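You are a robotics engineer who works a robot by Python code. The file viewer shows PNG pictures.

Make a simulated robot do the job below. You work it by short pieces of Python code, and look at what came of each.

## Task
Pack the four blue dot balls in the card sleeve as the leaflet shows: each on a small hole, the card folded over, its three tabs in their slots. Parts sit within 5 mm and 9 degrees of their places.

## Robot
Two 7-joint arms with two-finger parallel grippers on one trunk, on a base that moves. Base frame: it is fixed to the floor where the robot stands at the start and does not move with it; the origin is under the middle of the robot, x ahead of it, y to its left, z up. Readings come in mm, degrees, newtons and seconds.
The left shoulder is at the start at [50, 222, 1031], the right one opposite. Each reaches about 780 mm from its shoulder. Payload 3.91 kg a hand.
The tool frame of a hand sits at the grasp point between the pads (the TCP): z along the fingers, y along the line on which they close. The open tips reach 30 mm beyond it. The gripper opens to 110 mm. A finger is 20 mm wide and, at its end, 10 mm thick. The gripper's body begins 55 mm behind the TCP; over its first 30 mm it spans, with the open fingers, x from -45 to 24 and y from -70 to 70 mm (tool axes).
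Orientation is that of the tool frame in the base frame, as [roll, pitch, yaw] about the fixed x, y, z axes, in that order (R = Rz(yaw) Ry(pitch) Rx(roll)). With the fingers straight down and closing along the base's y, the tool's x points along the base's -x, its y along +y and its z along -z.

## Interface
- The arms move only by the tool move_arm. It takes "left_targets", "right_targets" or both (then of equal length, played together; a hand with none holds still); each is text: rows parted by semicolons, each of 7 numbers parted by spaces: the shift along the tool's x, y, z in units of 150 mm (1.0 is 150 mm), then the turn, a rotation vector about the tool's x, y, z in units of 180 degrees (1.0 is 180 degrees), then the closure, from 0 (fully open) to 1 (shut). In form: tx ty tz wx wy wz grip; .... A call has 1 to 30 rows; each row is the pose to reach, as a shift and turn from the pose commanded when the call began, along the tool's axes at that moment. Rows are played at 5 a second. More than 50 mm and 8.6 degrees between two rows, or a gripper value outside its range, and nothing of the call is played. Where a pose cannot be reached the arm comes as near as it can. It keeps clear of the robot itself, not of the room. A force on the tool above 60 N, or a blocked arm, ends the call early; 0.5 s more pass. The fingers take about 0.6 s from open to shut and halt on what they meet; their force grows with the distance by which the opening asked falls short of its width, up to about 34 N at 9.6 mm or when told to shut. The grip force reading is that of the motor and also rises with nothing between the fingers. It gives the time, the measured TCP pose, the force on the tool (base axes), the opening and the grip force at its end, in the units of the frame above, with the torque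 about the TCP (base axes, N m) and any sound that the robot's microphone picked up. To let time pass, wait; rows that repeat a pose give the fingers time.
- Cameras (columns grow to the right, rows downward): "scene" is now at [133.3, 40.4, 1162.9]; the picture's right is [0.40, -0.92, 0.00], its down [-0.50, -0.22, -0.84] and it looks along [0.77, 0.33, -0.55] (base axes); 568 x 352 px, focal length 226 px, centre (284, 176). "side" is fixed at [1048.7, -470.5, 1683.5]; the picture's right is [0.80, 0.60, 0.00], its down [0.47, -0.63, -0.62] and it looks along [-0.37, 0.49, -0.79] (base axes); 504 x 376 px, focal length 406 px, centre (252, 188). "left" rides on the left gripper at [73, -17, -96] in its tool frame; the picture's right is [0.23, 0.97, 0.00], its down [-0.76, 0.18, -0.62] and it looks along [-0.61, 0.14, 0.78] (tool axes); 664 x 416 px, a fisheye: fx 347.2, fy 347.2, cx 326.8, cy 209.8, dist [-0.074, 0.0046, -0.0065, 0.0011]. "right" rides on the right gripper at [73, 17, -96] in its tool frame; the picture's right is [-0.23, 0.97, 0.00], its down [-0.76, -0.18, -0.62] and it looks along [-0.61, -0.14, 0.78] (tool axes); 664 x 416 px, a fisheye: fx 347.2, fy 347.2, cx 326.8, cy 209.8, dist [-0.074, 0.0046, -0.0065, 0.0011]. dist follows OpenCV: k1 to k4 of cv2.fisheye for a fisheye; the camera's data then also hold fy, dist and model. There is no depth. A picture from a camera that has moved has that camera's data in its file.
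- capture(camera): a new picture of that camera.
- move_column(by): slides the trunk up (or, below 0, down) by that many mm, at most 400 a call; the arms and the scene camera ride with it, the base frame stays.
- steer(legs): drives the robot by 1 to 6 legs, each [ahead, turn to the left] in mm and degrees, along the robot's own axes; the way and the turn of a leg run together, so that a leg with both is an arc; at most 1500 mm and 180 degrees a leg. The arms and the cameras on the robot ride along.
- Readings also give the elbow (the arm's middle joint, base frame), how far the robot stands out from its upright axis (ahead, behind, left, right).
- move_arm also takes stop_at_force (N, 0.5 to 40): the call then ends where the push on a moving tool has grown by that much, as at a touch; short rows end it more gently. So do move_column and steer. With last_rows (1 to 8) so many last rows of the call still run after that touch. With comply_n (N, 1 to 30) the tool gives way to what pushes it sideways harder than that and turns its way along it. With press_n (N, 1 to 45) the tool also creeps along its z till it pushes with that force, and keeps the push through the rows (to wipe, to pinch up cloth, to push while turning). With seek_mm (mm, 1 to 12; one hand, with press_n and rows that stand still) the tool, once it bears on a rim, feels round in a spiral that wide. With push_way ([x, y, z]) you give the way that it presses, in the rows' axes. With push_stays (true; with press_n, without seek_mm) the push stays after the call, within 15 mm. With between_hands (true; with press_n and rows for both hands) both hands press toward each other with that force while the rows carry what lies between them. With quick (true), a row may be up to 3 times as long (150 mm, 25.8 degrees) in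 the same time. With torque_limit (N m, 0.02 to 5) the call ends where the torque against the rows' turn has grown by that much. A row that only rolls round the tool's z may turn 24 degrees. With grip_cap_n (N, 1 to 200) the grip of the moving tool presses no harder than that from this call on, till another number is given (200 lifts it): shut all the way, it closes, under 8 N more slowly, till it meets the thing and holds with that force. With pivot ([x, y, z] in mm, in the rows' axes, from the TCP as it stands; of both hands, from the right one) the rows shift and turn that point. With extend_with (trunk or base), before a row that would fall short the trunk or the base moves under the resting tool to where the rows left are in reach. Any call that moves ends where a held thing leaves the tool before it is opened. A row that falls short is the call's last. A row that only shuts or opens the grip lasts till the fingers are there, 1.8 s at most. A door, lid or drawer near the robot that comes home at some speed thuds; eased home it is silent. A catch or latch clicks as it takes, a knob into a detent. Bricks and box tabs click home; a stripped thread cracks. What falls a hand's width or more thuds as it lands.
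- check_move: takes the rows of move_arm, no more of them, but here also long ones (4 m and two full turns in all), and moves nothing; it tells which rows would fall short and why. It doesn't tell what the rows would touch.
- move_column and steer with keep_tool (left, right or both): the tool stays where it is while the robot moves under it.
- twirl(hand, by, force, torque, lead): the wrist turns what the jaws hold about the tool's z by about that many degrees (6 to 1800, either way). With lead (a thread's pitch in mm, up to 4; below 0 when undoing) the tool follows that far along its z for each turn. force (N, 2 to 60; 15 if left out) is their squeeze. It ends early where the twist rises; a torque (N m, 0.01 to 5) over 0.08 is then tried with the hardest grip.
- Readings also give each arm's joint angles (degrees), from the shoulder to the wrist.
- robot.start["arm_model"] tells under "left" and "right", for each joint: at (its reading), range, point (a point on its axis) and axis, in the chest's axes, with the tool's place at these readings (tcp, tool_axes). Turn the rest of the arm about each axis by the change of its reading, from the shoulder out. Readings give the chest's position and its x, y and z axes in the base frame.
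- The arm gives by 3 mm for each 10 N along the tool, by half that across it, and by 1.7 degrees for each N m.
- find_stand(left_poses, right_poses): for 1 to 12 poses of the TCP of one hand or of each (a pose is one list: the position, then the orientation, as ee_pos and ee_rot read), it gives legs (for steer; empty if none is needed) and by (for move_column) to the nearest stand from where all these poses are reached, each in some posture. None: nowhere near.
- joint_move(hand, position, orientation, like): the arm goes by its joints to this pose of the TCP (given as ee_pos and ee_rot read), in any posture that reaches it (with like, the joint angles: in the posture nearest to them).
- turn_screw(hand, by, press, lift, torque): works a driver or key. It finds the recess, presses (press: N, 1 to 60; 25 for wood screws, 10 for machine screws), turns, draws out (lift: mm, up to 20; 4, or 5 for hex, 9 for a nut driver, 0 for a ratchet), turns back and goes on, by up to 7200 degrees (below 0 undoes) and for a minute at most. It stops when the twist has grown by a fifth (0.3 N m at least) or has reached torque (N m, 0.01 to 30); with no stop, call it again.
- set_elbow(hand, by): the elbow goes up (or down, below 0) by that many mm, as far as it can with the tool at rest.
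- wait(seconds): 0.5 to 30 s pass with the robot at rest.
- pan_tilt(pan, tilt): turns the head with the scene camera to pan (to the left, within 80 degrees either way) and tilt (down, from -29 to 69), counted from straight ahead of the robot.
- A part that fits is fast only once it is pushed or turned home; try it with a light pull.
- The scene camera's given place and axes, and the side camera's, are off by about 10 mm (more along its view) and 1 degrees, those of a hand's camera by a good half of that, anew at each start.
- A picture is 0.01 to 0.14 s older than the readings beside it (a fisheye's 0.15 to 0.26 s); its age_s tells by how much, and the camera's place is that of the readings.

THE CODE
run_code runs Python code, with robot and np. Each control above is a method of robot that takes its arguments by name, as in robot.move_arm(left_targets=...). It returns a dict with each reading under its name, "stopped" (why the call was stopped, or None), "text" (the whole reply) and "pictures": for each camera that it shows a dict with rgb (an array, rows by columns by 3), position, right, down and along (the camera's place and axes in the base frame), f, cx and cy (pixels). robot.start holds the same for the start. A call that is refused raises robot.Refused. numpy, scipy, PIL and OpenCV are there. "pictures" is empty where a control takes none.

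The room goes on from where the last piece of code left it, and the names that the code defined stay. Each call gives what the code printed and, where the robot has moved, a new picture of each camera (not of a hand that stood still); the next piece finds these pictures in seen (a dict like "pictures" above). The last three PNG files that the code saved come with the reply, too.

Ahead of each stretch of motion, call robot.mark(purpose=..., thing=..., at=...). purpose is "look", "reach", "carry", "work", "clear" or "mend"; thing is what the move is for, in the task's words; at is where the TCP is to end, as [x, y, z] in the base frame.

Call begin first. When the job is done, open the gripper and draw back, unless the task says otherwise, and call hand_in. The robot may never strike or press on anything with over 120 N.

Request:
begin()

```text
The code runs in /workdir/runs/start0.
t: 0.0
left_ee_pos: [458.5, 349.1, 1031.8]
left_ee_rot: [179.9, -0.1, -180.0]
left_contact_force: [-0.3, -0.8, -0.8]
left_wrist_torque: [-0.01, -0.01, -0.01]
left_opening: 110.1
left_grip_force: 0.0
left_joint angles: [-33.9, 133.6, 39.6, 81.9, 125.0, -92.0, 19.5]
left_elbow: [182.4, 428.8, 1200.5]
right_ee_pos: [340.3, -29.6, 1092.7]
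right_ee_rot: [-180.0, 0.0, -180.0]
right_contact_force: [0.7, 0.0, 0.2]
right_wrist_torque: [0.01, -0.01, -0.02]
right_opening: 110.1
right_grip_force: 0.1
right_joint angles: [112.8, 16.0, -67.4, 94.0, -63.5, 115.2, -91.5]
right_elbow: [313.4, -283.9, 1151.3]
trunk travel left (down, up): [-273.0, 210.0]
robot x, y, heading: [-2.6, 0.4, -0.1]
stands out: [504.0, 293.0, 500.0, 351.0]
chest position: [-0.2, 0.4, 1030.9]
chest axes: [[1.0, 0.0, 0.0], [0.0, 1.0, 0.0], [0.0, 0.0, 1.0]]
head pan, tilt: [23.4, 33.0]
at 0 s; pictures: scene, right, left, side
```

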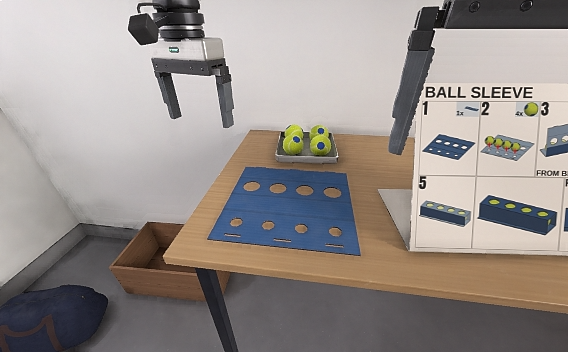

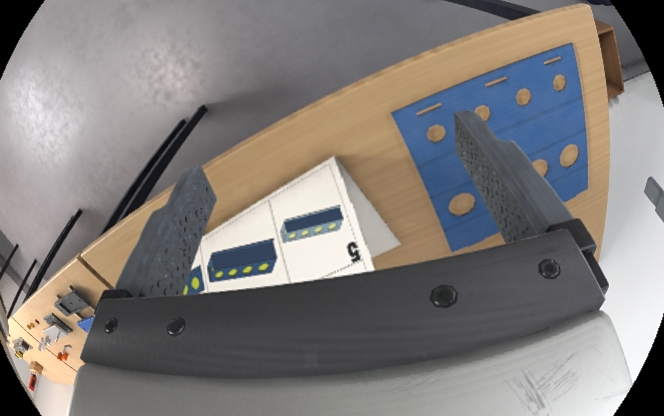

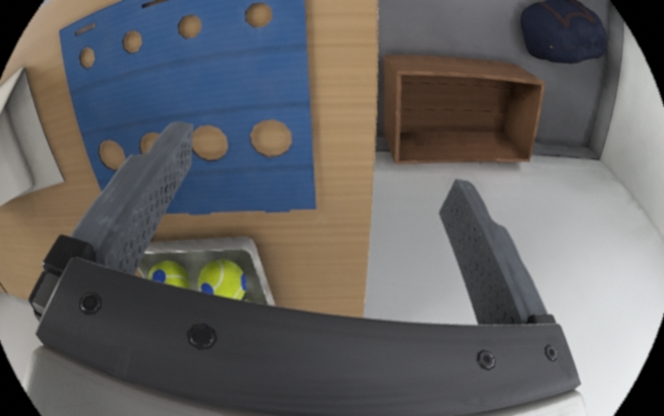

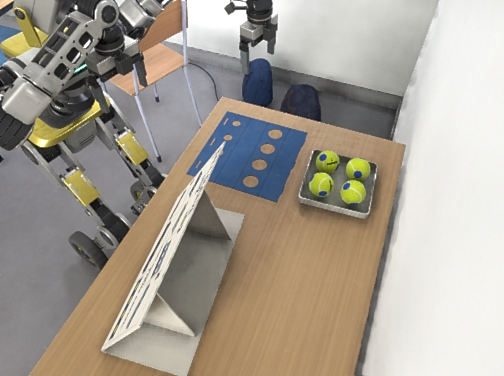

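```python
from PIL import Image
import cv2
P=robot.start['pictures']
for k,v in P.items():
    print(k,{a:(b if a!='rgb' else b.shape) for a,b in v.items()})
print([k for k in robot.start])
print(robot.start['arm_model'])
def save(img,name,box=None,s=3):
    im=Image.fromarray(img)
    if box: im=im.crop(box)
    im=im.resize((int(im.width*s),int(im.height*s)),Image.LANCZOS)
    im.save(name)
save(P['scene']['rgb'],'a.png',(400,70,568,270),6)
save(P['scene']['rgb'],'b.png',(190,110,380,270),6)
save(P['side']['rgb'],'c.png',(170,90,400,240),6)
```

```text
scene {'position': array([ 133.3,   40.4, 1162.9]), 'right': array([ 0.3974, -0.9176,  0.    ]), 'down': array([-0.5004, -0.2167, -0.8382]), 'along': array([ 0.7692,  0.3331, -0.5453]), 'f': 226.3, 'cx': 284.0, 'cy': 176.0, 'age_s': 0.023, 'rgb': (352, 568, 3)}
right {'position': array([ 265.9,  -14.4, 1188.2]), 'right': array([2.276e-01, 9.738e-01, 4.000e-04]), 'down': array([ 0.7617, -0.1783,  0.623 ]), 'along': array([ 0.6067, -0.1414, -0.7822]), 'f': 347.2, 'cx': 326.8, 'cy': 209.8, 'fy': 347.2, 'dist': array([-0.074 ,  0.0046, -0.0065,  0.0011]), 'model': 'fisheye', 'age_s': 0.232, 'rgb': (416, 664, 3)}
left {'position': array([ 386.3,  330.2, 1127.7]), 'right': array([-2.282e-01,  9.737e-01,  3.000e-04]), 'down': array([0.7618, 0.1783, 0.6228]), 'along': array([ 0.6063,  0.1424, -0.7824]), 'f': 347.2, 'cx': 326.8, 'cy': 209.8, 'fy': 347.2, 'dist': array([-0.074 ,  0.0046, -0.0065,  0.0011]), 'model': 'fisheye', 'age_s': 0.175, 'rgb': (416, 664, 3)}
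side {'position': array([1048.7, -470.5, 1683.5]), 'right': array([0.7987, 0.6017, 0.    ]), 'down': array([ 0.4726, -0.6274, -0.6189]), 'along': array([-0.3724,  0.4943, -0.7855]), 'f': 406.2, 'cx': 252.0, 'cy': 188.0, 'age_s': 0.057, 'rgb': (376, 504, 3)}
['stopped', 'text', 't', 'left_ee_pos', 'left_ee_rot', 'left_contact_force', 'left_wrist_torque', 'left_opening', 'left_grip_force', 'left_joint angles', 'left_elbow', 'right_ee_pos', 'right_ee_rot', 'right_contact_force', 'right_wrist_torque', 'right_opening', 'right_grip_force', 'right_joint angles', 'right_elbow', 'trunk travel left (down, up)', 'robot x, y, heading', 'stands out', 'chest position', 'chest axes', 'head pan, tilt', 'pictures', 'arm_model']
{'left': {'at': [-33.87, 133.6, 39.64, 81.86, 124.99, -92.04, 19.49], 'range': [[-66.0, 170.0], [-23.0, 147.0], [-147.0, 147.0], [2.0, 144.0], [-164.0, 164.0], [-115.0, 115.0], [-172.0, 172.0]], 'point': [[50.0, 157.8, 0.0], [50.0, 222.2, 0.0], [84.3, 286.9, 51.1], [182.3, 428.9, 169.5], [274.2, 413.8, 184.3], [458.8, 348.6, 191.3], [458.8, 348.6, 136.3]], 'axis': [[0.0, -1.0, 0.0], [0.8303, 0.0, -0.5573], [-0.3844, -0.7241, -0.5726], [0.2189, 0.5311, -0.8185], [-0.9422, 0.333, -0.0359], [-0.3332, -0.9428, -0.0003], [-0.0004, -0.0002, 1.0]], 'slides': [False, False, False, False, False, False, False], 'tcp': [458.8, 348.6, 1.3], 'tool_axes': [[-1.0, -0.0004, -0.0004], [-0.0004, 1.0, 0.0002], [0.0004, 0.0002, -1.0]]}, 'right': {'at': [112.84, 16.04, -67.42, 93.98, -63.51, 115.16, -91.49], 'range': [[-66.0, 170.0], [-23.0, 147.0], [-147.0, 147.0], [2.0, 144.0], [-164.0, 164.0], [-115.0, 115.0], [-172.0, 172.0]], 'point': [[50.0, -157.8, 0.0], [50.0, -222.2, 0.0], [129.1, -246.9, 33.3], [315.3, -286.7, 120.1], [335.3, -207.7, 167.4], [340.1, -30.5, 250.8], [340.1, -30.5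, 195.8]], 'axis': [[0.0, -1.0, 0.0], [0.3882, 0.0, -0.9216], [0.8857, -0.2763, 0.3731], [-0.4562, -0.369, 0.8097], [0.0244, 0.9044, 0.4259], [-0.9996, 0.027, 0.0], [0.0001, 0.0008, -1.0]], 'slides': [False, False, False, False, False, False, False], 'tcp': [340.1, -30.4, 60.8], 'tool_axes': [[-1.0, 0.001, -0.0001], [0.001, 1.0, 0.0008], [0.0001, 0.0008, -1.0]]}}
at 0 s; pictures: a.png, b.png, c.png
```

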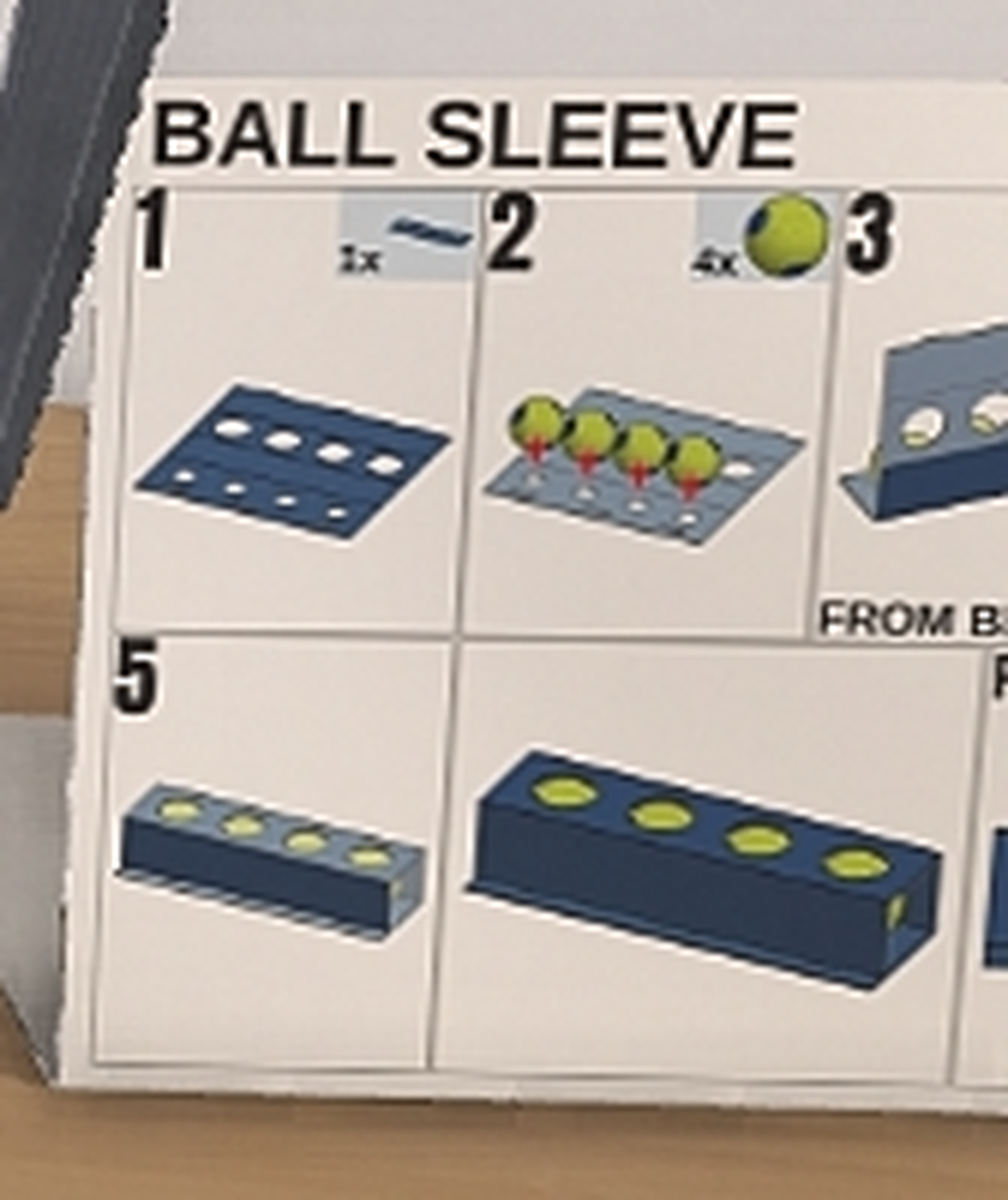

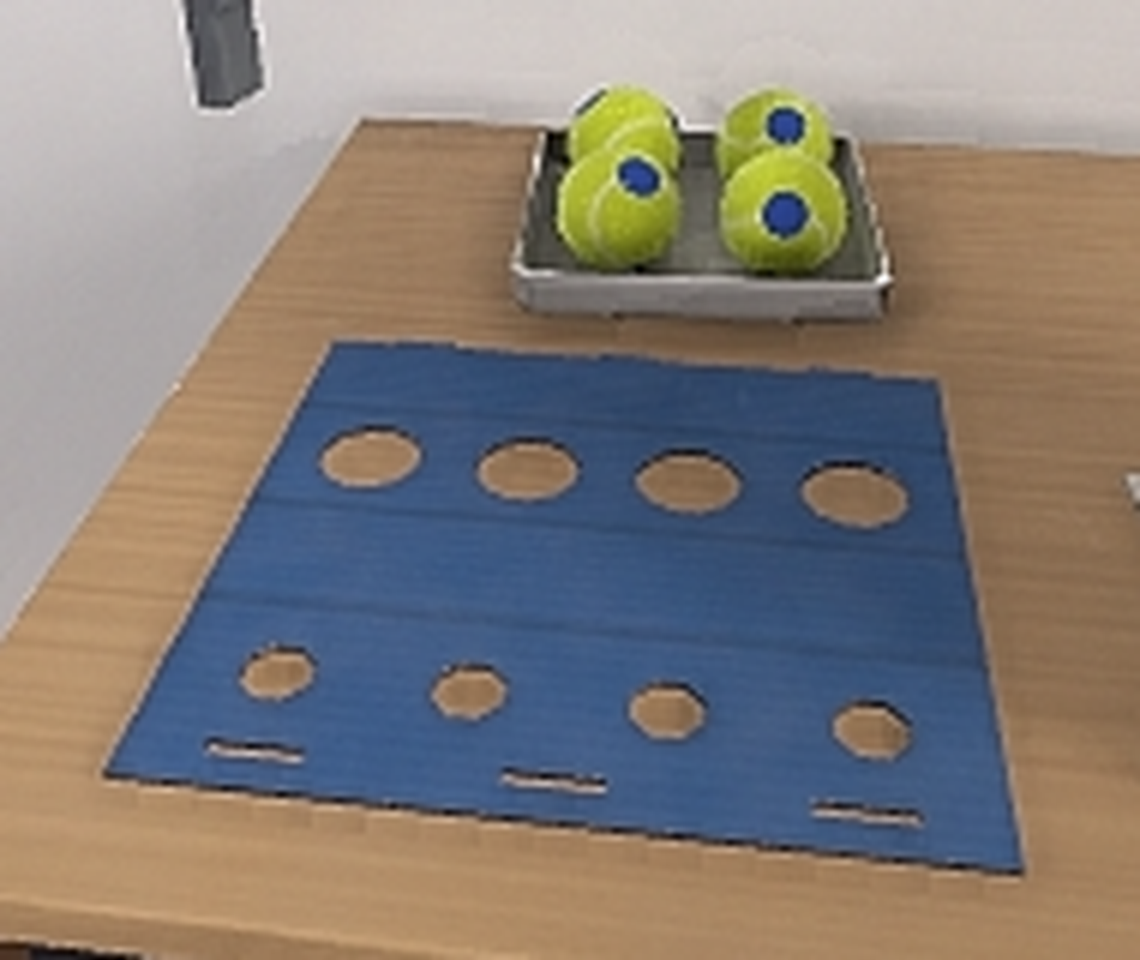

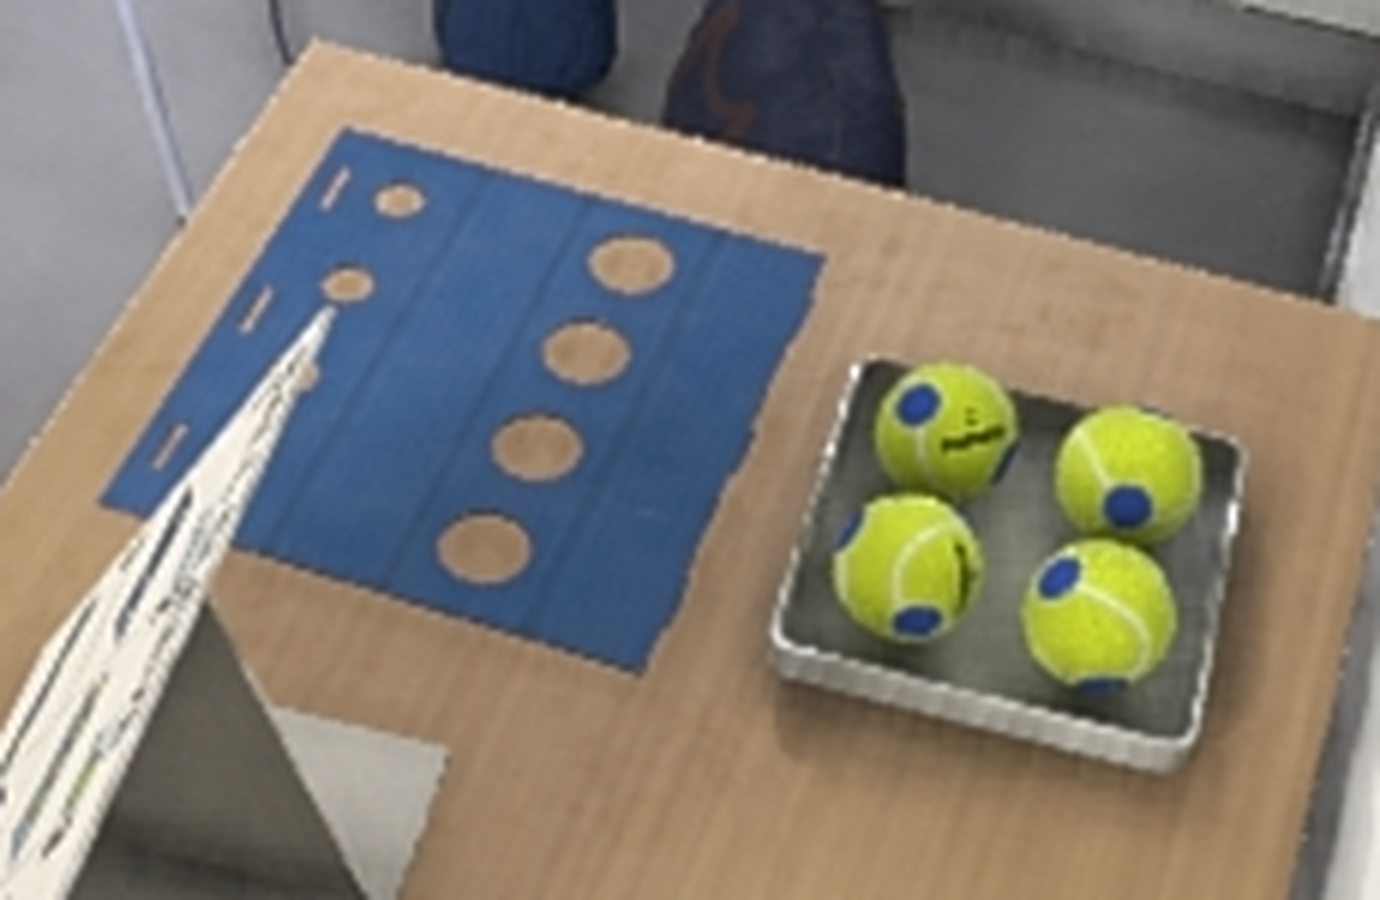

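```python
S0=P
robot.mark(purpose="look",thing="leaflet",at=robot.start['right_ee_pos'])
r=robot.pan_tilt(pan=-25,tilt=33)
print(r['text'])
c=robot.capture(camera='scene')
S1=c['pictures']['scene']
save(S1['rgb'],'a.png',None,2.5)
```

```text
t: 1.6
left_ee_pos: [458.5, 349.1, 1031.8]
left_ee_rot: [179.9, -0.1, -180.0]
left_contact_force: [-0.3, -0.5, -0.4]
left_wrist_torque: [-0.04, -0.03, 0.01]
left_opening: 110.1
left_grip_force: 0.1
left_joint angles: [-33.9, 133.6, 39.6, 81.9, 125.0, -92.0, 19.5]
left_elbow: [182.4, 428.8, 1200.5]
right_ee_pos: [340.3, -29.6, 1092.7]
right_ee_rot: [-180.0, 0.0, -180.0]
right_contact_force: [-0.2, 0.6, -0.1]
right_wrist_torque: [0.0, -0.02, -0.02]
right_opening: 110.1
right_grip_force: 0.1
right_joint angles: [112.8, 16.0, -67.4, 94.0, -63.5, 115.2, -91.5]
right_elbow: [313.4, -283.9, 1151.3]
trunk travel left (down, up): [-273.0, 210.0]
robot x, y, heading: [-2.6, 0.4, -0.1]
stands out: [504.0, 293.0, 500.0, 351.0]
chest position: [-0.2, 0.4, 1030.9]
chest axes: [[1.0, 0.0, 0.0], [0.0, 1.0, 0.0], [0.0, 0.0, 1.0]]
head pan, tilt: [-25.1, 33.1]
at 2 s; pictures: scene, side, a.png
```

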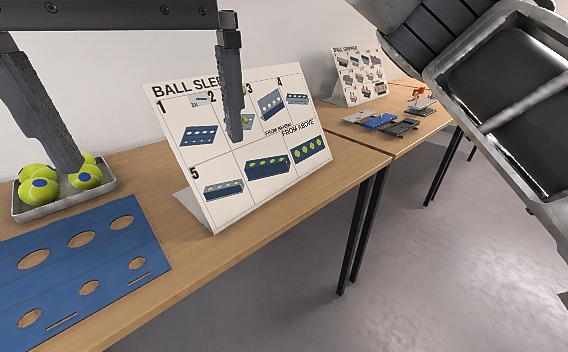

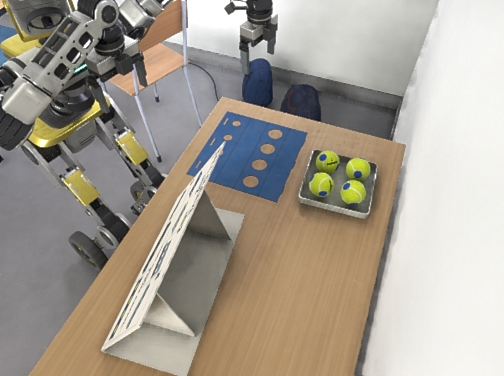

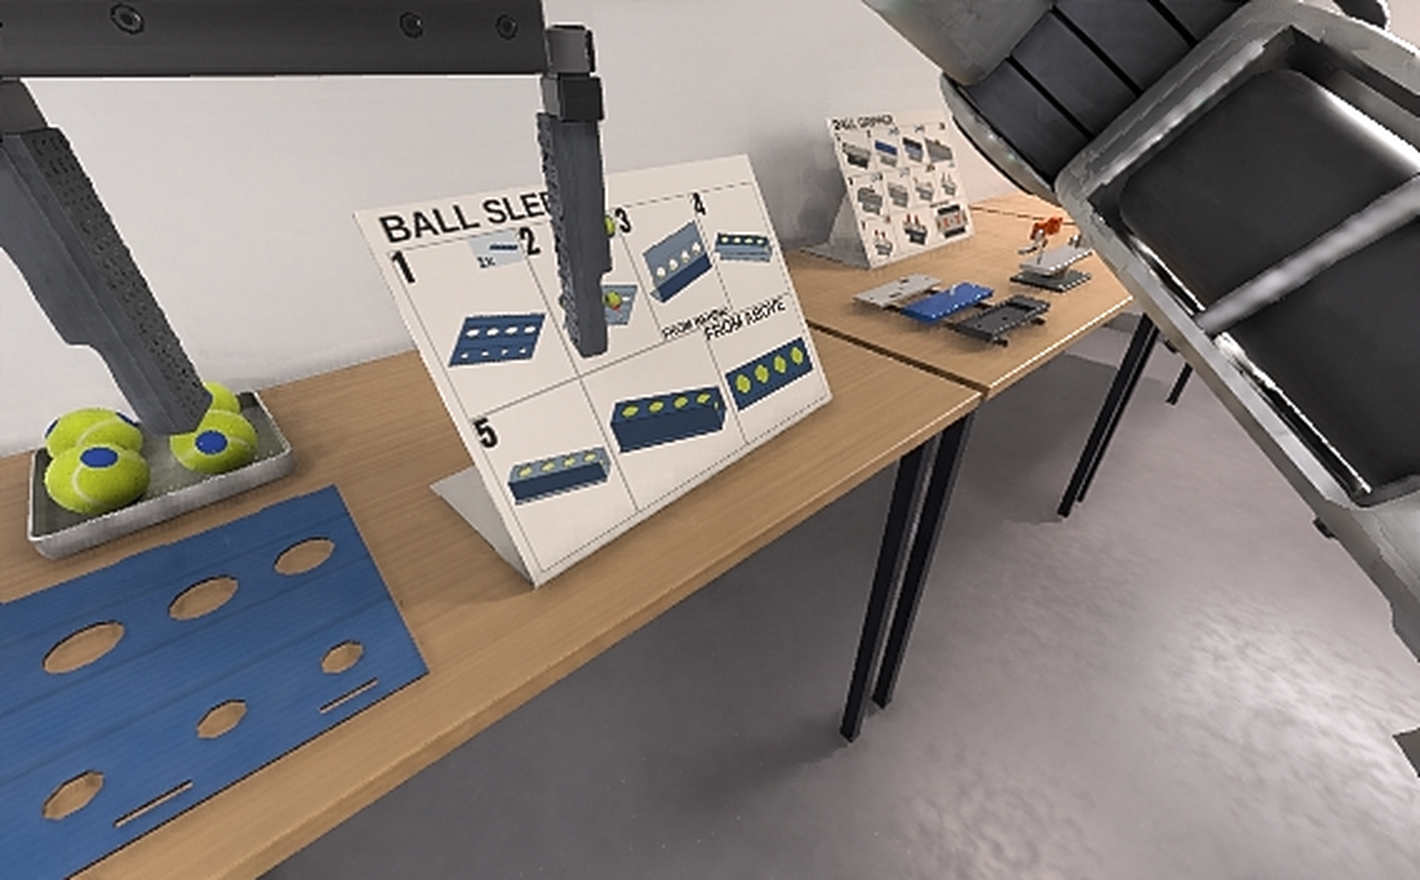

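```python
def cap(cam,n=1):
    ps=[robot.capture(camera=cam)['pictures'][cam] for i in range(n)]
    p=dict(ps[0]); p['rgb']=np.mean([q['rgb'].astype(float) for q in ps],0).round().astype(np.uint8)
    return p
S1=cap('scene',4)
save(S1['rgb'],'a.png',(240,70,340,180),10)
save(S1['rgb'],'b.png',(190,140,300,215),10)
save(S0['right']['rgb'][::-1,::-1].copy(),'c.png',(664-380,416-300,664-170,416-150),6)
```

```text
at 2 s; pictures: a.png, b.png, c.png
```

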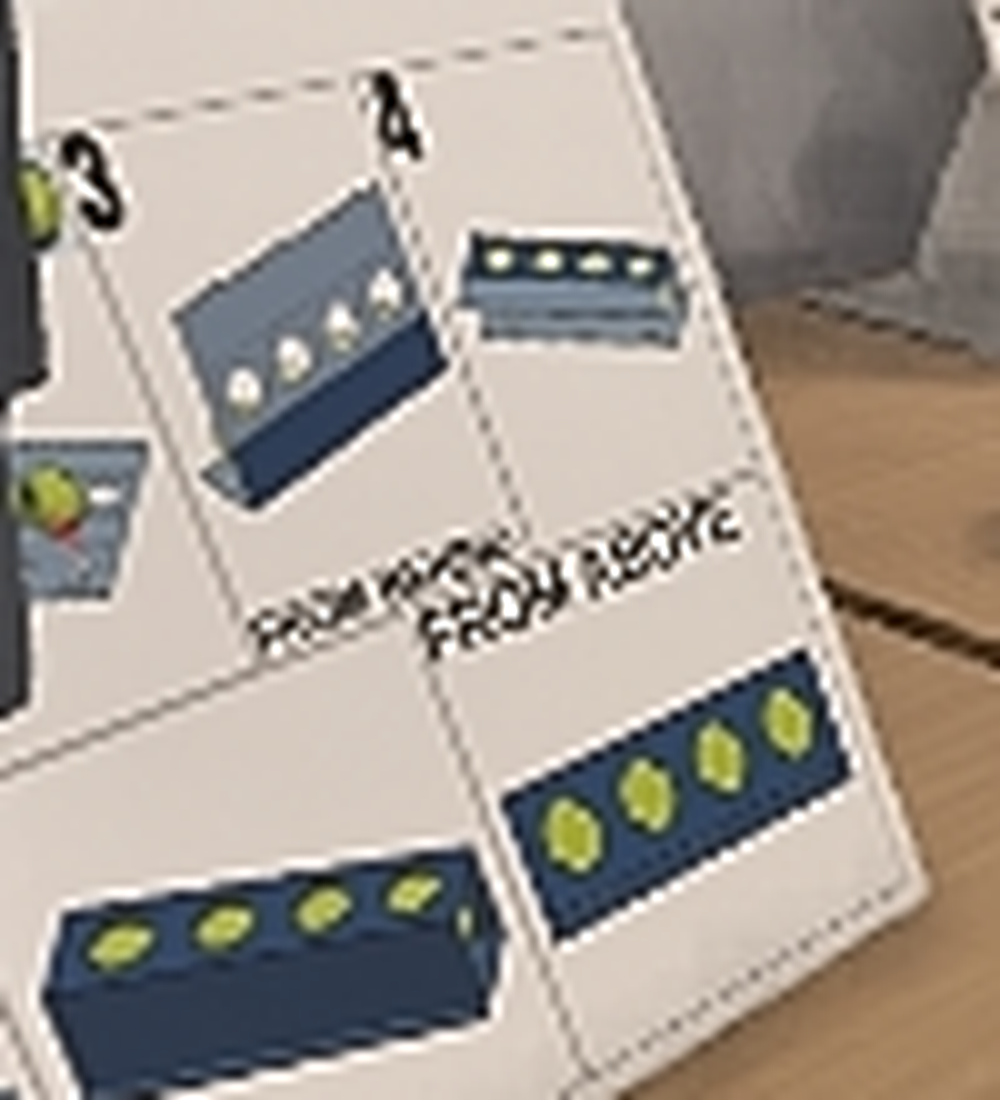

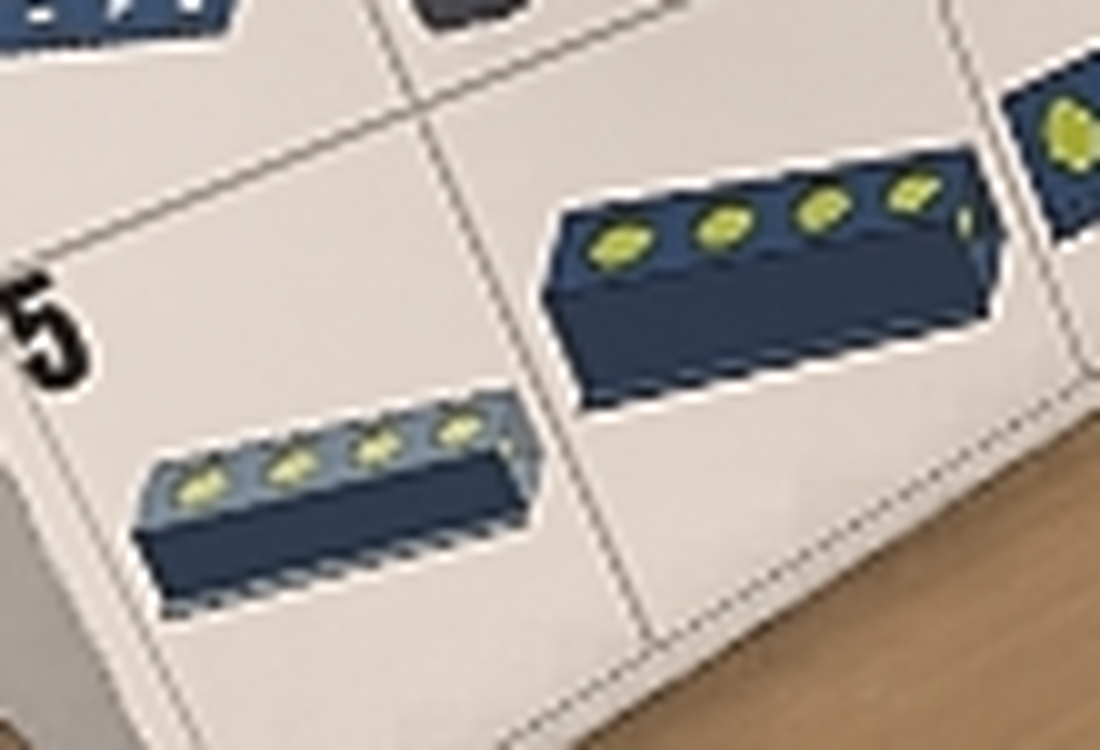

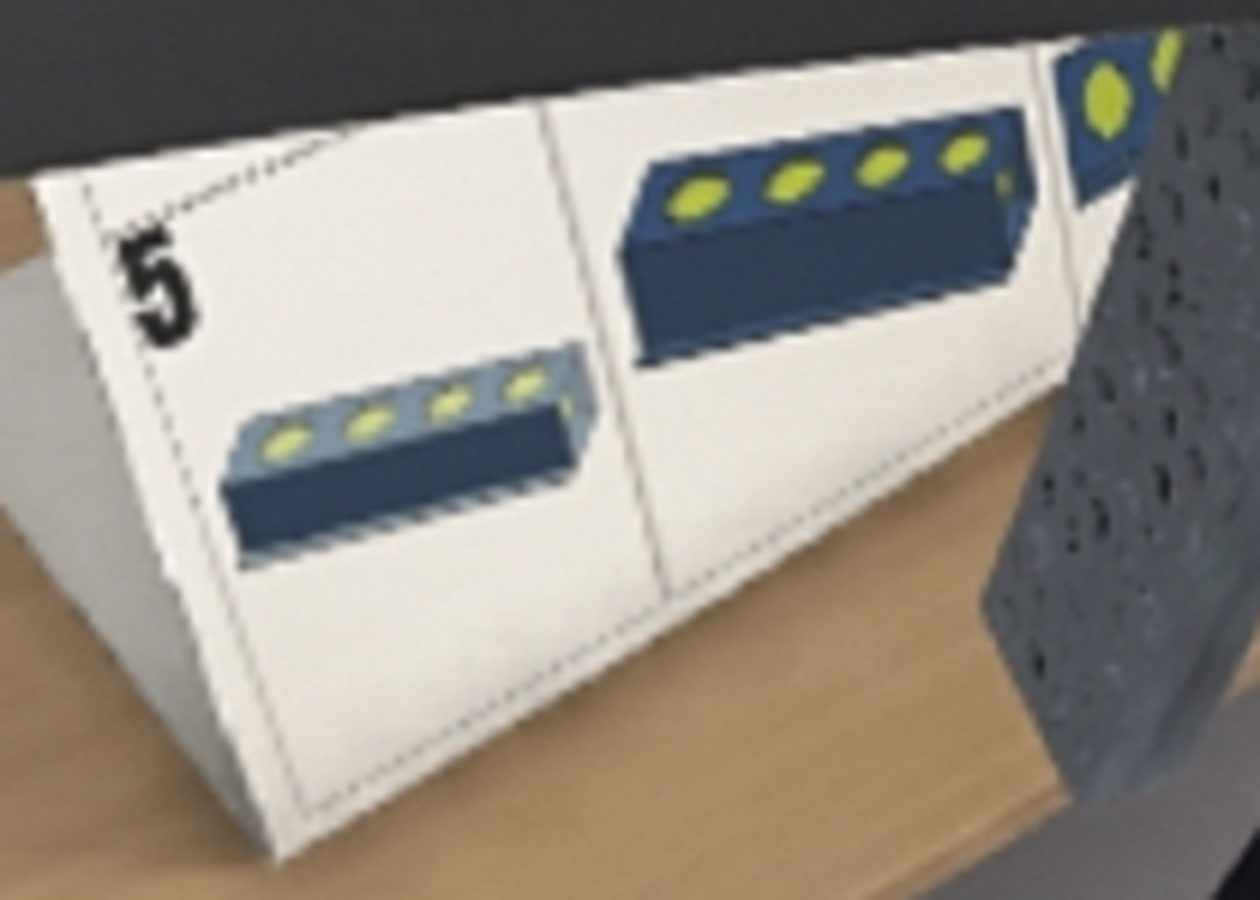

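```python
from scipy.spatial.transform import Rotation as Rot
from scipy.optimize import least_squares
def camR(p): return np.array([p['right'],p['down'],p['along']])
def proj(p,X):
    X=np.atleast_2d(np.array(X,float))
    c=(X-p['position'])@camR(p).T
    if p.get('model')=='fisheye':
        r=np.hypot(c[:,0],c[:,1]); th=np.arctan2(r,c[:,2]); k=p['dist']
        td=th*(1+k[0]*th**2+k[1]*th**4+k[2]*th**6+k[3]*th**8)
        s=td/np.maximum(r,1e-9)
        return np.stack([p['f']*c[:,0]*s+p['cx'],p['f']*c[:,1]*s+p['cy']],1)
    return np.stack([p['f']*c[:,0]/c[:,2]+p['cx'],p['f']*c[:,1]/c[:,2]+p['cy']],1)
def ray(p,uv):
    uv=np.atleast_2d(np.array(uv,float))
    x=(uv[:,0]-p['cx'])/p['f']; y=(uv[:,1]-p['cy'])/p['f']
    if p.get('model')=='fisheye':
        td=np.hypot(x,y); th=td.copy(); k=p['dist']
        for i in range(20):
            th=th-(th*(1+k[0]*th**2+k[1]*th**4+k[2]*th**6+k[3]*th**8)-td)/(1+3*k[0]*th**2+5*k[1]*th**4+7*k[2]*th**6+9*k[3]*th**8)
        s=np.sin(th)/np.maximum(td,1e-9)
        d=np.stack([x*s,y*s,np.cos(th)],1)
    else:
        d=np.stack([x,y,np.ones_like(x)],1); d/=np.linalg.norm(d,axis=1)[:,None]
    return d@camR(p)
def onz(p,uv,z):
    d=ray(p,uv); t=(z-p['position'][2])/d[:,2]
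    return p['position']+d*t[:,None]
def tri(obs):
    A=np.zeros((3,3));b=np.zeros(3)
    for p,uv in obs:
        d=ray(p,uv)[0]; M=np.eye(3)-np.outer(d,d); A+=M; b+=M@p['position']
    X=np.linalg.solve(A,b)
    return X,[np.round(proj(p,X)[0]-uv,1) for p,uv in obs]
def holes(p,box):
    im=p['rgb'].astype(float)
    bl=(im[...,2]-im[...,0])
    m=(bl>0).astype(np.uint8)
    mm=np.zeros_like(m); mm[box[1]:box[3],box[0]:box[2]]=1
    n,l,st,ce=cv2.connectedComponentsWithStats(((1-m)).astype(np.uint8),connectivity=4)
    return [(np.round(ce[i]+0.5,1),st[i,4]) for i in range(1,n) if 8<st[i,4]<3000 and mm[int(ce[i][1]),int(ce[i][0])]]
print(holes(S0['scene'],(205,165,360,255)))
print(holes(S0['side'],(185,110,310,200)))
print(holes(S0['left'],(60,0,320,215)))
print(holes(S0['right'],(390,40,590,250)))
save(S0['left']['rgb'],'a.png',(40,0,400,320),3.5)
save(S0['right']['rgb'],'b.png',(370,20,620,270),4.5)
```

```text
[(array([251.8, 186.4]), np.int32(120)), (array([277.9, 188.3]), np.int32(129)), (array([304.8, 190.4]), np.int32(129)), (array([332.5, 192.6]), np.int32(139)), (array([236.2, 222.1]), np.int32(78)), (array([268.1, 225.2]), np.int32(82)), (array([301. , 228.5]), np.int32(87)), (array([335.2, 231.6]), np.int32(90)), (array([232.3, 235.3]), np.int32(20)), (array([282.7, 240.4]), np.int32(26)), (array([334.8, 245.7]), np.int32(27))]
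[(array([236.4, 123.4]), np.int32(30)), (array([275.4, 133.9]), np.int32(101)), (array([228. , 137.5]), np.int32(34)), (array([267.8, 148.8]), np.int32(111)), (array([259.5, 164.5]), np.int32(124)), (array([250.7, 181.4]), np.int32(135))]
[(array([156.1,   2.1]), np.int32(34)), (array([259. ,  15.2]), np.int32(490)), (array([190. ,  26.6]), np.int32(397)), (array([85.9, 28.9]), np.int32(48)), (array([132.5,  41.7]), np.int32(306)), (array([87.3, 57.8]), np.int32(216)), (array([271.1, 138.3]), np.int32(1173)), (array([209.1, 142.9]), np.int32(1014)), (array([148.6, 142.8]), np.int32(275)), (array([112.1, 155.1]), np.int32(592))]
[(array([552.7,  60.5]), np.int32(47)), (array([559.7,  82.7]), np.int32(157)), (array([496.1,  81.8]), np.int32(66)), (array([523.6,  97. ]), np.int32(193)), (array([429.1, 109.3]), np.int32(79)), (array([483., 113.]), np.int32(176)), (array([436.1, 133.5]), np.int32(243)), (array([569.3, 155.8]), np.int32(308)), (array([540.7, 167.2]), np.int32(200)), (array([462.1, 204.2]), np.int32(438)), (array([519.4, 241.9]), np.int32(34)), (array([531.5, 239. ]), np.int32(10))]
at 2 s; pictures: a.png, b.png
```

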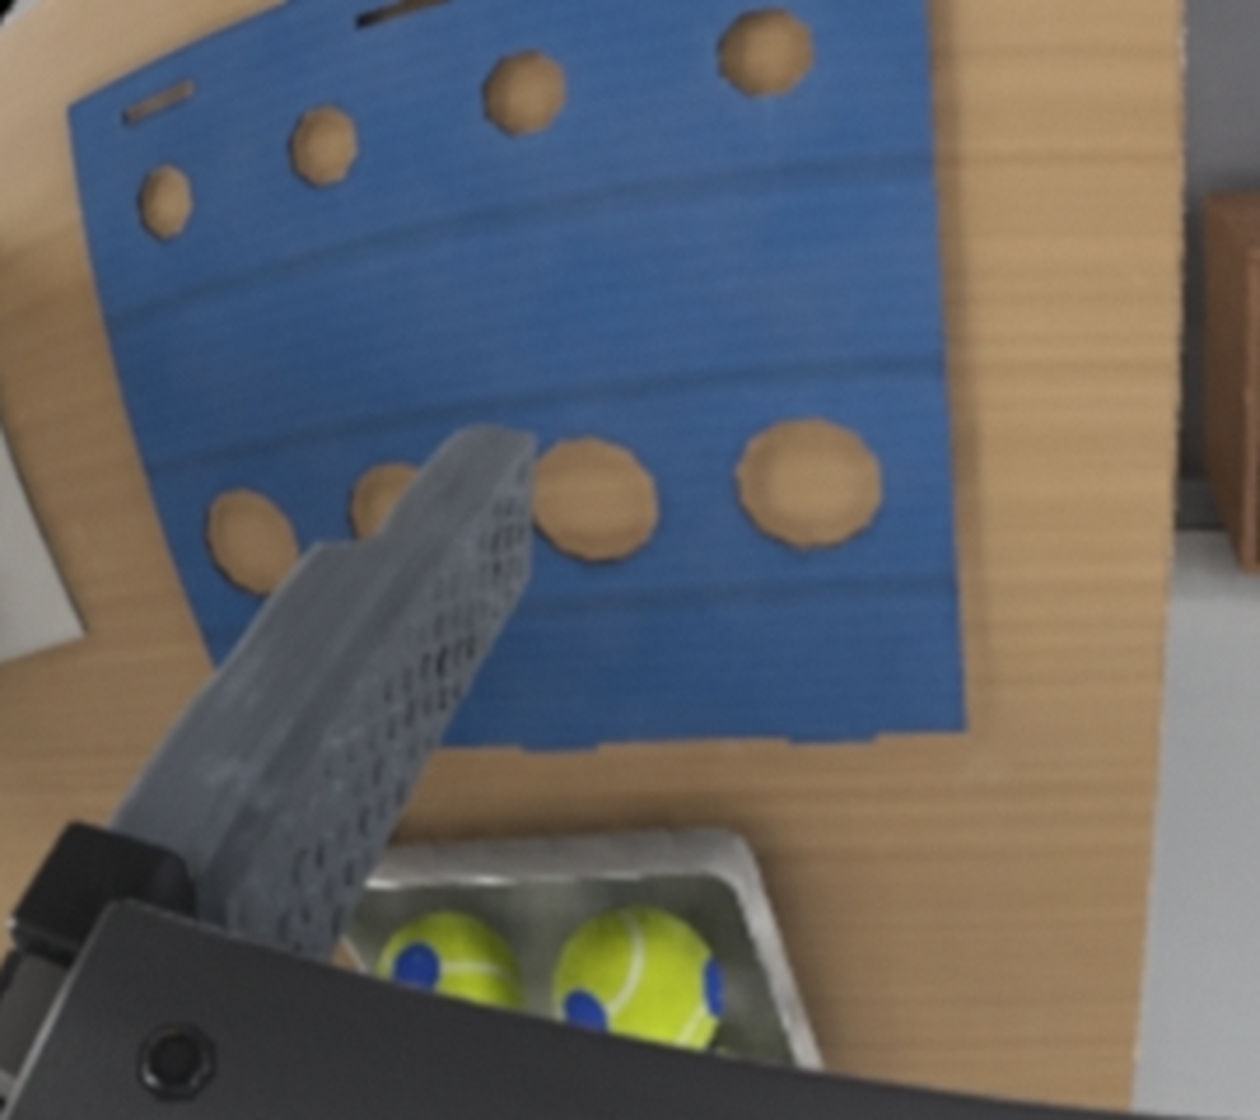

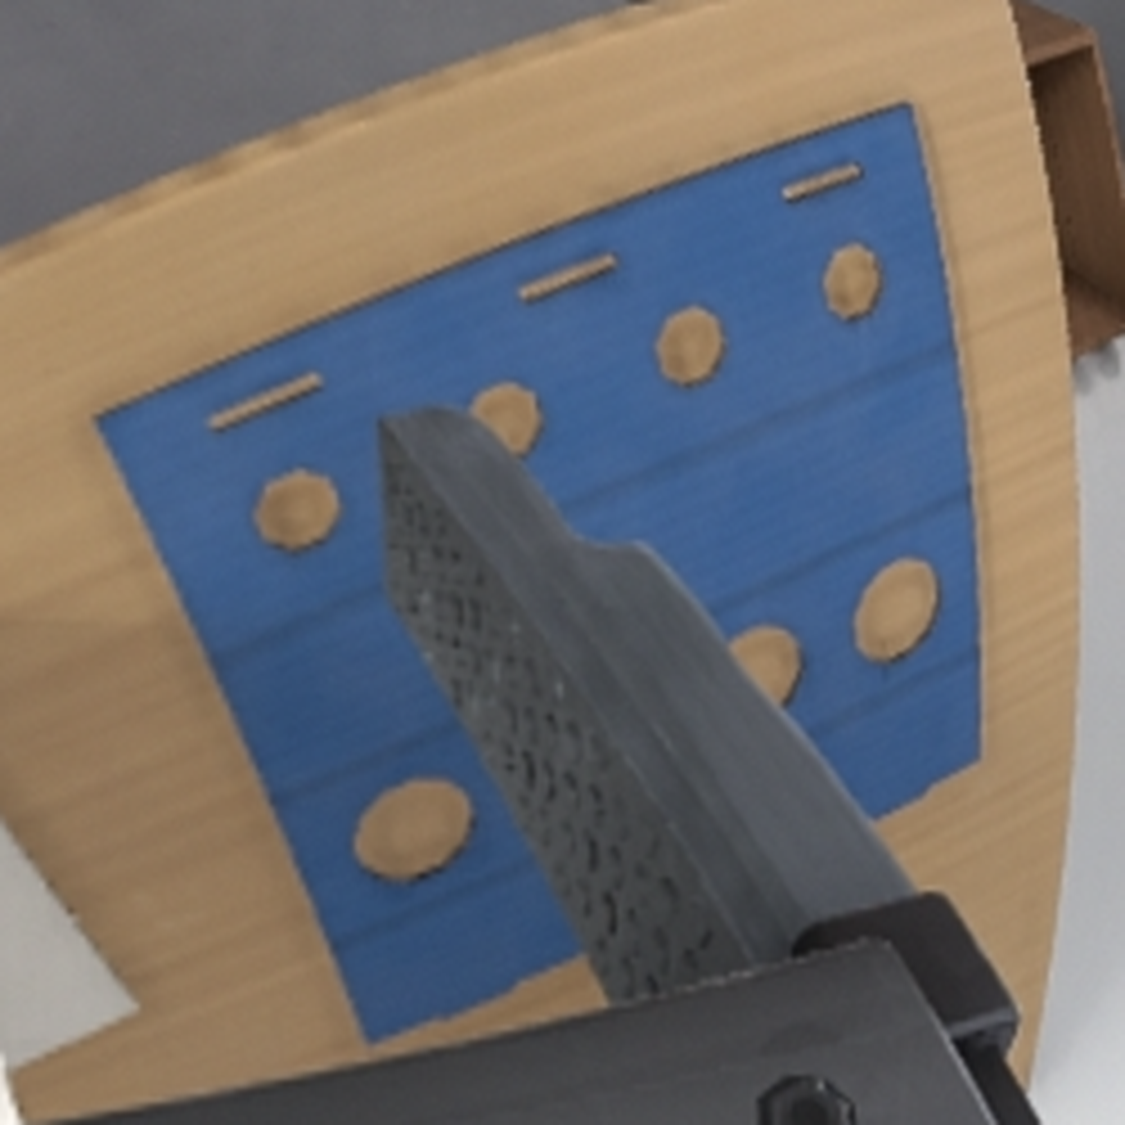

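```python
def z(box,s,pts): return [(box[0]+x/s,box[1]+y/s) for x,y in pts]
obs={}
def add(name,cam,uv): obs.setdefault(name,[]).append((cam,np.array(uv,float)))
for n,uv in zip(['B0','B1','B2','B3','s0','s1','s2','s3','t0','t1','t2'],[(251.8,186.4),(277.9,188.3),(304.8,190.4),(332.5,192.6),(236.2,222.1),(268.1,225.2),(301,228.5),(335.2,231.6),(232.3,235.3),(282.5,240.4),(334.6,245.7)]): add(n,'scene',uv)
for n,uv in zip(['NL','NR','FL','FR'],z((190,110),6,[(103,774),(1025,873),(332,342),(940,381)])): add(n,'scene',uv)
for n,uv in zip(['s0','B0','s1','B1','B2','B3'],[(236.4,123.4),(275.4,133.9),(228,137.5),(267.8,148.8),(259.5,164.5),(250.7,181.4)]): add(n,'side',uv)
for n,uv in zip(['NL','NR','FL','FR','t0','t1','t2'],z((170,90),6,[(344,127),(100,502),(828,257),(642,675),(335,189),(256,310),(169,446)])): add(n,'side',uv)
for n,uv in zip(['s0','s1','s2','s3','t2','B0','B3'],[(259,15.2),(190,26.6),(132.5,41.7),(87.3,57.8),(85.4,29.3),(271.1,138.3),(112.1,155.1)]): add(n,'left',uv)
for n,uv in zip(['NR','FL'],z((40,0),3.5,[(68,107),(968,731)])): add(n,'left',uv)
for n,uv in zip(['t0','s0','t1','s1','t2','s3','B0','B3'],[(552.7,60.5),(559.7,82.7),(496.1,81.8),(523.6,97),(429.1,109.3),(436.1,133.5),(569.3,155.8),(462.1,204.2)]): add(n,'right',uv)
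for n,uv in zip(['NL','NR','FL','FR'],z((370,20),4.5,[(910,101),(93,417),(981,760),(370,1044)])): add(n,'right',uv)
for n,uv in zip(['b0','b1'],z((190,110),6,[(619,207),(783,212)])): add(n,'scene',uv)
for n,uv in zip(['b2','b3'],z((190,110),6,[(624,142),(775,146)])): add(n,'scene',uv)
for n,uv in zip(['b0','b1','b2','b3'],z((170,90),6,[(946,431),(908,568),(1128,476),(1099,616)])): add(n,'side',uv)
for n,uv in zip(['b0'],z((40,0),3.5,[(639,985)])): add(n,'left',uv)
for n in obs:
    X,e=tri([(S0[c],uv) for c,uv in obs[n]]); print(n,X.round(1),[tuple(x) for x in e])
cams=['scene','side','left','right']
names=list(obs)
def corr(p,d):
    q=dict(p); R=camR(p)
    q['position']=p['position']+d[:3]@R
    R2=Rot.from_rotvec(np.radians(d[3:6])).as_matrix()@R
    q['right'],q['down'],q['along']=R2
    return q
X0=np.array([tri([(S0[c],uv) for c,uv in obs[n]])[0] for n in names])
def res(x):
    D=x[:24].reshape(4,6); X=x[25:].reshape(-1,3); zc=x[24]
    C={c:corr(S0[c],D[i]) for i,c in enumerate(cams)}
    r=[]
    for i,n in enumerate(names):
        for c,uv in obs[n]: r+=list((proj(C[c],X[i])[0]-uv)/0.35)
        if n[0] in 'stN': r.append((X[i,2]-zc)/0.3)
    sg=np.array([[5,5,8,.6,.6,.6],[5,5,8,.6,.6,.6],[3,3,4,.35,.35,.35],[3,3,4,.35,.35,.35]])
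    return np.array(r+list((D/sg).ravel()))
s=least_squares(res,np.r_[np.zeros(24),X0[4,2],X0.ravel()])
D=s.x[:24].reshape(4,6); print(D.round(2),s.x[24],s.cost)
XX=dict(zip(names,s.x[25:].reshape(-1,3)))
for n in XX: print(n,XX[n].round(1))
```

```text
B0 [554.4 312.7 799.9] [(np.float64(1.7), np.float64(2.4)), (np.float64(1.2), np.float64(-3.1)), (np.float64(3.1), np.float64(-3.5)), (np.float64(-2.1), np.float64(3.6))]
B1 [575.9 243.7 799.9] [(np.float64(2.1), np.float64(2.2)), (np.float64(1.5), np.float64(-2.2))]
B2 [594.9 175.2 801.4] [(np.float64(1.9), np.float64(1.8)), (np.float64(1.5), np.float64(-1.8))]
B3 [610.4 109.8 801.9] [(np.float64(0.1), np.float64(2.2)), (np.float64(1.0), np.float64(-2.5)), (np.float64(2.3), np.float64(-2.4)), (np.float64(-3.6), np.float64(5.3))]
s0 [426.4 278.1 797.6] [(np.float64(2.2), np.float64(2.4)), (np.float64(1.0), np.float64(-2.8)), (np.float64(3.7), np.float64(-2.4)), (np.float64(-2.5), np.float64(2.8))]
s1 [445.6 210.2 798.2] [(np.float64(1.4), np.float64(2.2)), (np.float64(0.7), np.float64(-2.6)), (np.float64(3.7), np.float64(-1.9)), (np.float64(-3.0), np.float64(3.7))]
s2 [463.7 143.  806.5] [(np.float64(0.4), np.float64(-0.4)), (np.float64(0.7), np.float64(-0.8))]
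s3 [478.7  76.8 808.1] [(np.float64(-1.3), np.float64(0.4)), (np.float64(0.5), np.float64(-3.1)), (np.float64(-0.9), np.float64(4.3))]
t0 [391.9 268.4 793. ] [(np.float64(1.2), np.float64(3.0)), (np.float64(1.3), np.float64(-2.6)), (np.float64(-2.1), np.float64(1.5))]
t1 [420.  168.4 795. ] [(np.float64(-0.2), np.float64(2.5)), (np.float64(1.0), np.float64(-1.9)), (np.float64(-2.8), np.float64(2.7))]
t2 [447.3  68.  799.2] [(np.float64(-0.5), np.float64(1.7)), (np.float64(0.2), np.float64(-2.0)), (np.float64(2.7), np.float64(-1.0)), (np.float64(-4.4), np.float64(4.7))]
NL [363.2 310.5 792.5] [(np.float64(1.3), np.float64(3.1)), (np.float64(1.2), np.float64(-2.7)), (np.float64(-1.8), np.float64(1.5))]
NR [444.5  18.9 799.4] [(np.float64(-1.4), np.float64(1.3)), (np.float64(-0.5), np.float64(-1.6)), (np.float64(2.7), np.float64(-1.1)), (np.float64(-4.3), np.float64(5.6))]
FL [632.9 379.2 801.7] [(np.float64(2.0), np.float64(2.3)), (np.float64(1.4), np.float64(-3.8)), (np.float64(3.0), np.float64(-4.5)), (np.float64(-1.9), np.float64(3.4))]
FR [712.1  94.9 801.4] [(np.float64(-1.0), np.float64(3.0)), (np.float64(1.4), np.float64(-2.6)), (np.float64(-3.6), np.float64(4.3))]
b0 [760.3 272.9 841.7] [(np.float64(1.9), np.float64(2.3)), (np.float64(1.9), np.float64(-3.0)), (np.float64(-0.5), np.float64(-0.0))]
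b1 [789.4 189.5 842.8] [(np.float64(2.0), np.float64(2.0)), (np.float64(1.9), np.float64(-2.8))]
b2 [840.8 299.7 843.1] [(np.float64(2.1), np.float64(2.4)), (np.float64(2.0), np.float64(-3.6))]
b3 [870.1 216.6 844.4] [(np.float64(2.0), np.float64(2.1)), (np.float64(2.1), np.float64(-3.2))]
[[ 0.08  3.05 17.23  0.32 -0.07 -0.41]
 [-1.24 -2.96 -6.2  -0.47 -0.09  0.17]
 [ 0.38 -3.46  0.31 -0.25 -0.34  0.08]
 [ 0.14  3.43 -2.39  0.24  0.36 -0.11]] 804.6880396197522 18.96570671670147
B0 [551.  312.  804.6]
B1 [569.3 245.8 804.4]
B2 [587.3 179.  804.6]
B3 [606.  112.2 805. ]
s0 [424.3 277.4 804.7]
s1 [442.6 210.8 804.7]
s2 [460.9 144.1 804.7]
s3 [479.7  77.4 804.7]
t0 [390.7 264.  804.7]
t1 [417.5 167.2 804.7]
t2 [444.   71.3 804.7]
NL [362.9 304.4 804.7]
NR [440.9  22.6 804.6]
FL [629.9 378.1 805.5]
FR [707.5  96.7 804.9]
b0 [753.2 276.5 840.3]
b1 [782.4 195.  840.5]
b2 [835.4 304.  841.2]
b3 [864.2 222.3 840.9]
at 2 s; pictures: none, as the robot has not moved
```

```python
DC=dict(zip(cams,D))
ang=np.radians(15.45)
U=np.array([np.cos(ang),np.sin(ang),0]); V=np.array([-np.sin(ang),np.cos(ang),0]); Z=np.array([0,0,1.])
O=np.mean([XX['s%d'%i] for i in range(4)],0)
def W(u,v,h=0): return O+u*U+v*V+h*Z
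def Cf(X): return (np.array(X)-O)@np.array([U,V,Z]).T
for n in XX: print(n,Cf(XX[n]).round(1))
def rect(p,name,ur=(-80,250),vr=(-180,180),s=3.5,h=0,grid=True):
    us=np.arange(ur[1],ur[0],-1/s); vs=np.arange(vr[1],vr[0],-1/s)
    vv,uu=np.meshgrid(vs,us)
    X=O+uu.reshape(-1,1)*U+vv.reshape(-1,1)*V+h*Z
    uv=(proj(p,X)-0.5).astype(np.float32)
    im=cv2.remap(p['rgb'],uv[:,0].reshape(uu.shape),uv[:,1].reshape(uu.shape),cv2.INTER_CUBIC)
    im0=im.copy()
    if grid:
        for u in range(int(np.ceil(ur[0]/10))*10,ur[1],10):
            y=int(round((ur[1]-u)*s)); cv2.line(im,(0,y),(12,y),(255,0,0),1)
            if u%20==0: cv2.putText(im,str(u),(14,y+4),0,0.4,(255,0,0),1)
        for v in range(int(np.ceil(vr[0]/10))*10,vr[1],10):
            x=int(round((vr[1]-v)*s)); cv2.line(im,(x,0),(x,12),(255,0,0),1)
            if v%20==0: cv2.putText(im,str(v),(x-12,24),0,0.4,(255,0,0),1)
    if name: Image.fromarray(im).save(name)
    return im0,us,vs
for c,nm in [('left','a.png'),('right','b.png'),('scene',None),('side',None)]:
    im,us,vs=rect(corr(S0[c],DC[c]),nm)
    for sel in [(vs>128)&(vs<143),(vs<-128)&(vs>-143)]:
        pr=im[:,sel,2].astype(float).mean(1)
        from scipy.ndimage import gaussian_filter1d as gf
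        d=gf(pr,3)-gf(pr,20)
        print(c,[round(us[(us>a)&(us<b)][np.argmin(d[(us>a)&(us<b)])],1) for a,b in [(20,50),(80,115),(150,180)]])
rect(corr(S0['side'],DC['side']),'c.png',(-200,600),(-500,300),1.4);
```

```text
B0 [ 1.314e+02  1.033e+02 -1.000e-01]
B1 [131.4  34.6  -0.3]
B2 [ 1.31e+02 -3.45e+01 -1.00e-01]
B3 [ 131.2 -103.9    0.3]
s0 [ 1.000e-01  1.037e+02 -0.000e+00]
s1 [-0.  34.6 -0. ]
s2 [ -0.1 -34.5   0. ]
s3 [ 1.000e-01 -1.038e+02  0.000e+00]
t0 [-35.9  99.7  -0. ]
t1 [-35.8  -0.8   0. ]
t2 [ -35.9 -100.2   -0. ]
NL [-52.  146.1  -0. ]
NR [-5.190e+01 -1.463e+02 -1.000e-01]
FL [225.  146.    0.8]
FR [ 2.249e+02 -1.459e+02  2.000e-01]
b0 [316.8  15.2  35.6]
b1 [323.3 -71.1  35.8]
b2 [403.4  19.8  36.5]
b3 [409.3 -66.6  36.1]
left [np.float64(35.1), np.float64(95.1), np.float64(168.0)]
left [np.float64(36.0), np.float64(95.7), np.float64(168.9)]
right [np.float64(36.0), np.float64(95.7), np.float64(168.6)]
right [np.float64(37.1), np.float64(96.6), np.float64(168.6)]
scene [np.float64(36.6), np.float64(96.0), np.float64(168.3)]
scene [np.float64(36.6), np.float64(96.3), np.float64(167.1)]
side [np.float64(35.7), np.float64(94.0), np.float64(167.1)]
side [np.float64(20.0), np.float64(95.4), np.float64(166.0)]
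at 2 s; pictures: a.png, b.png, c.png
```

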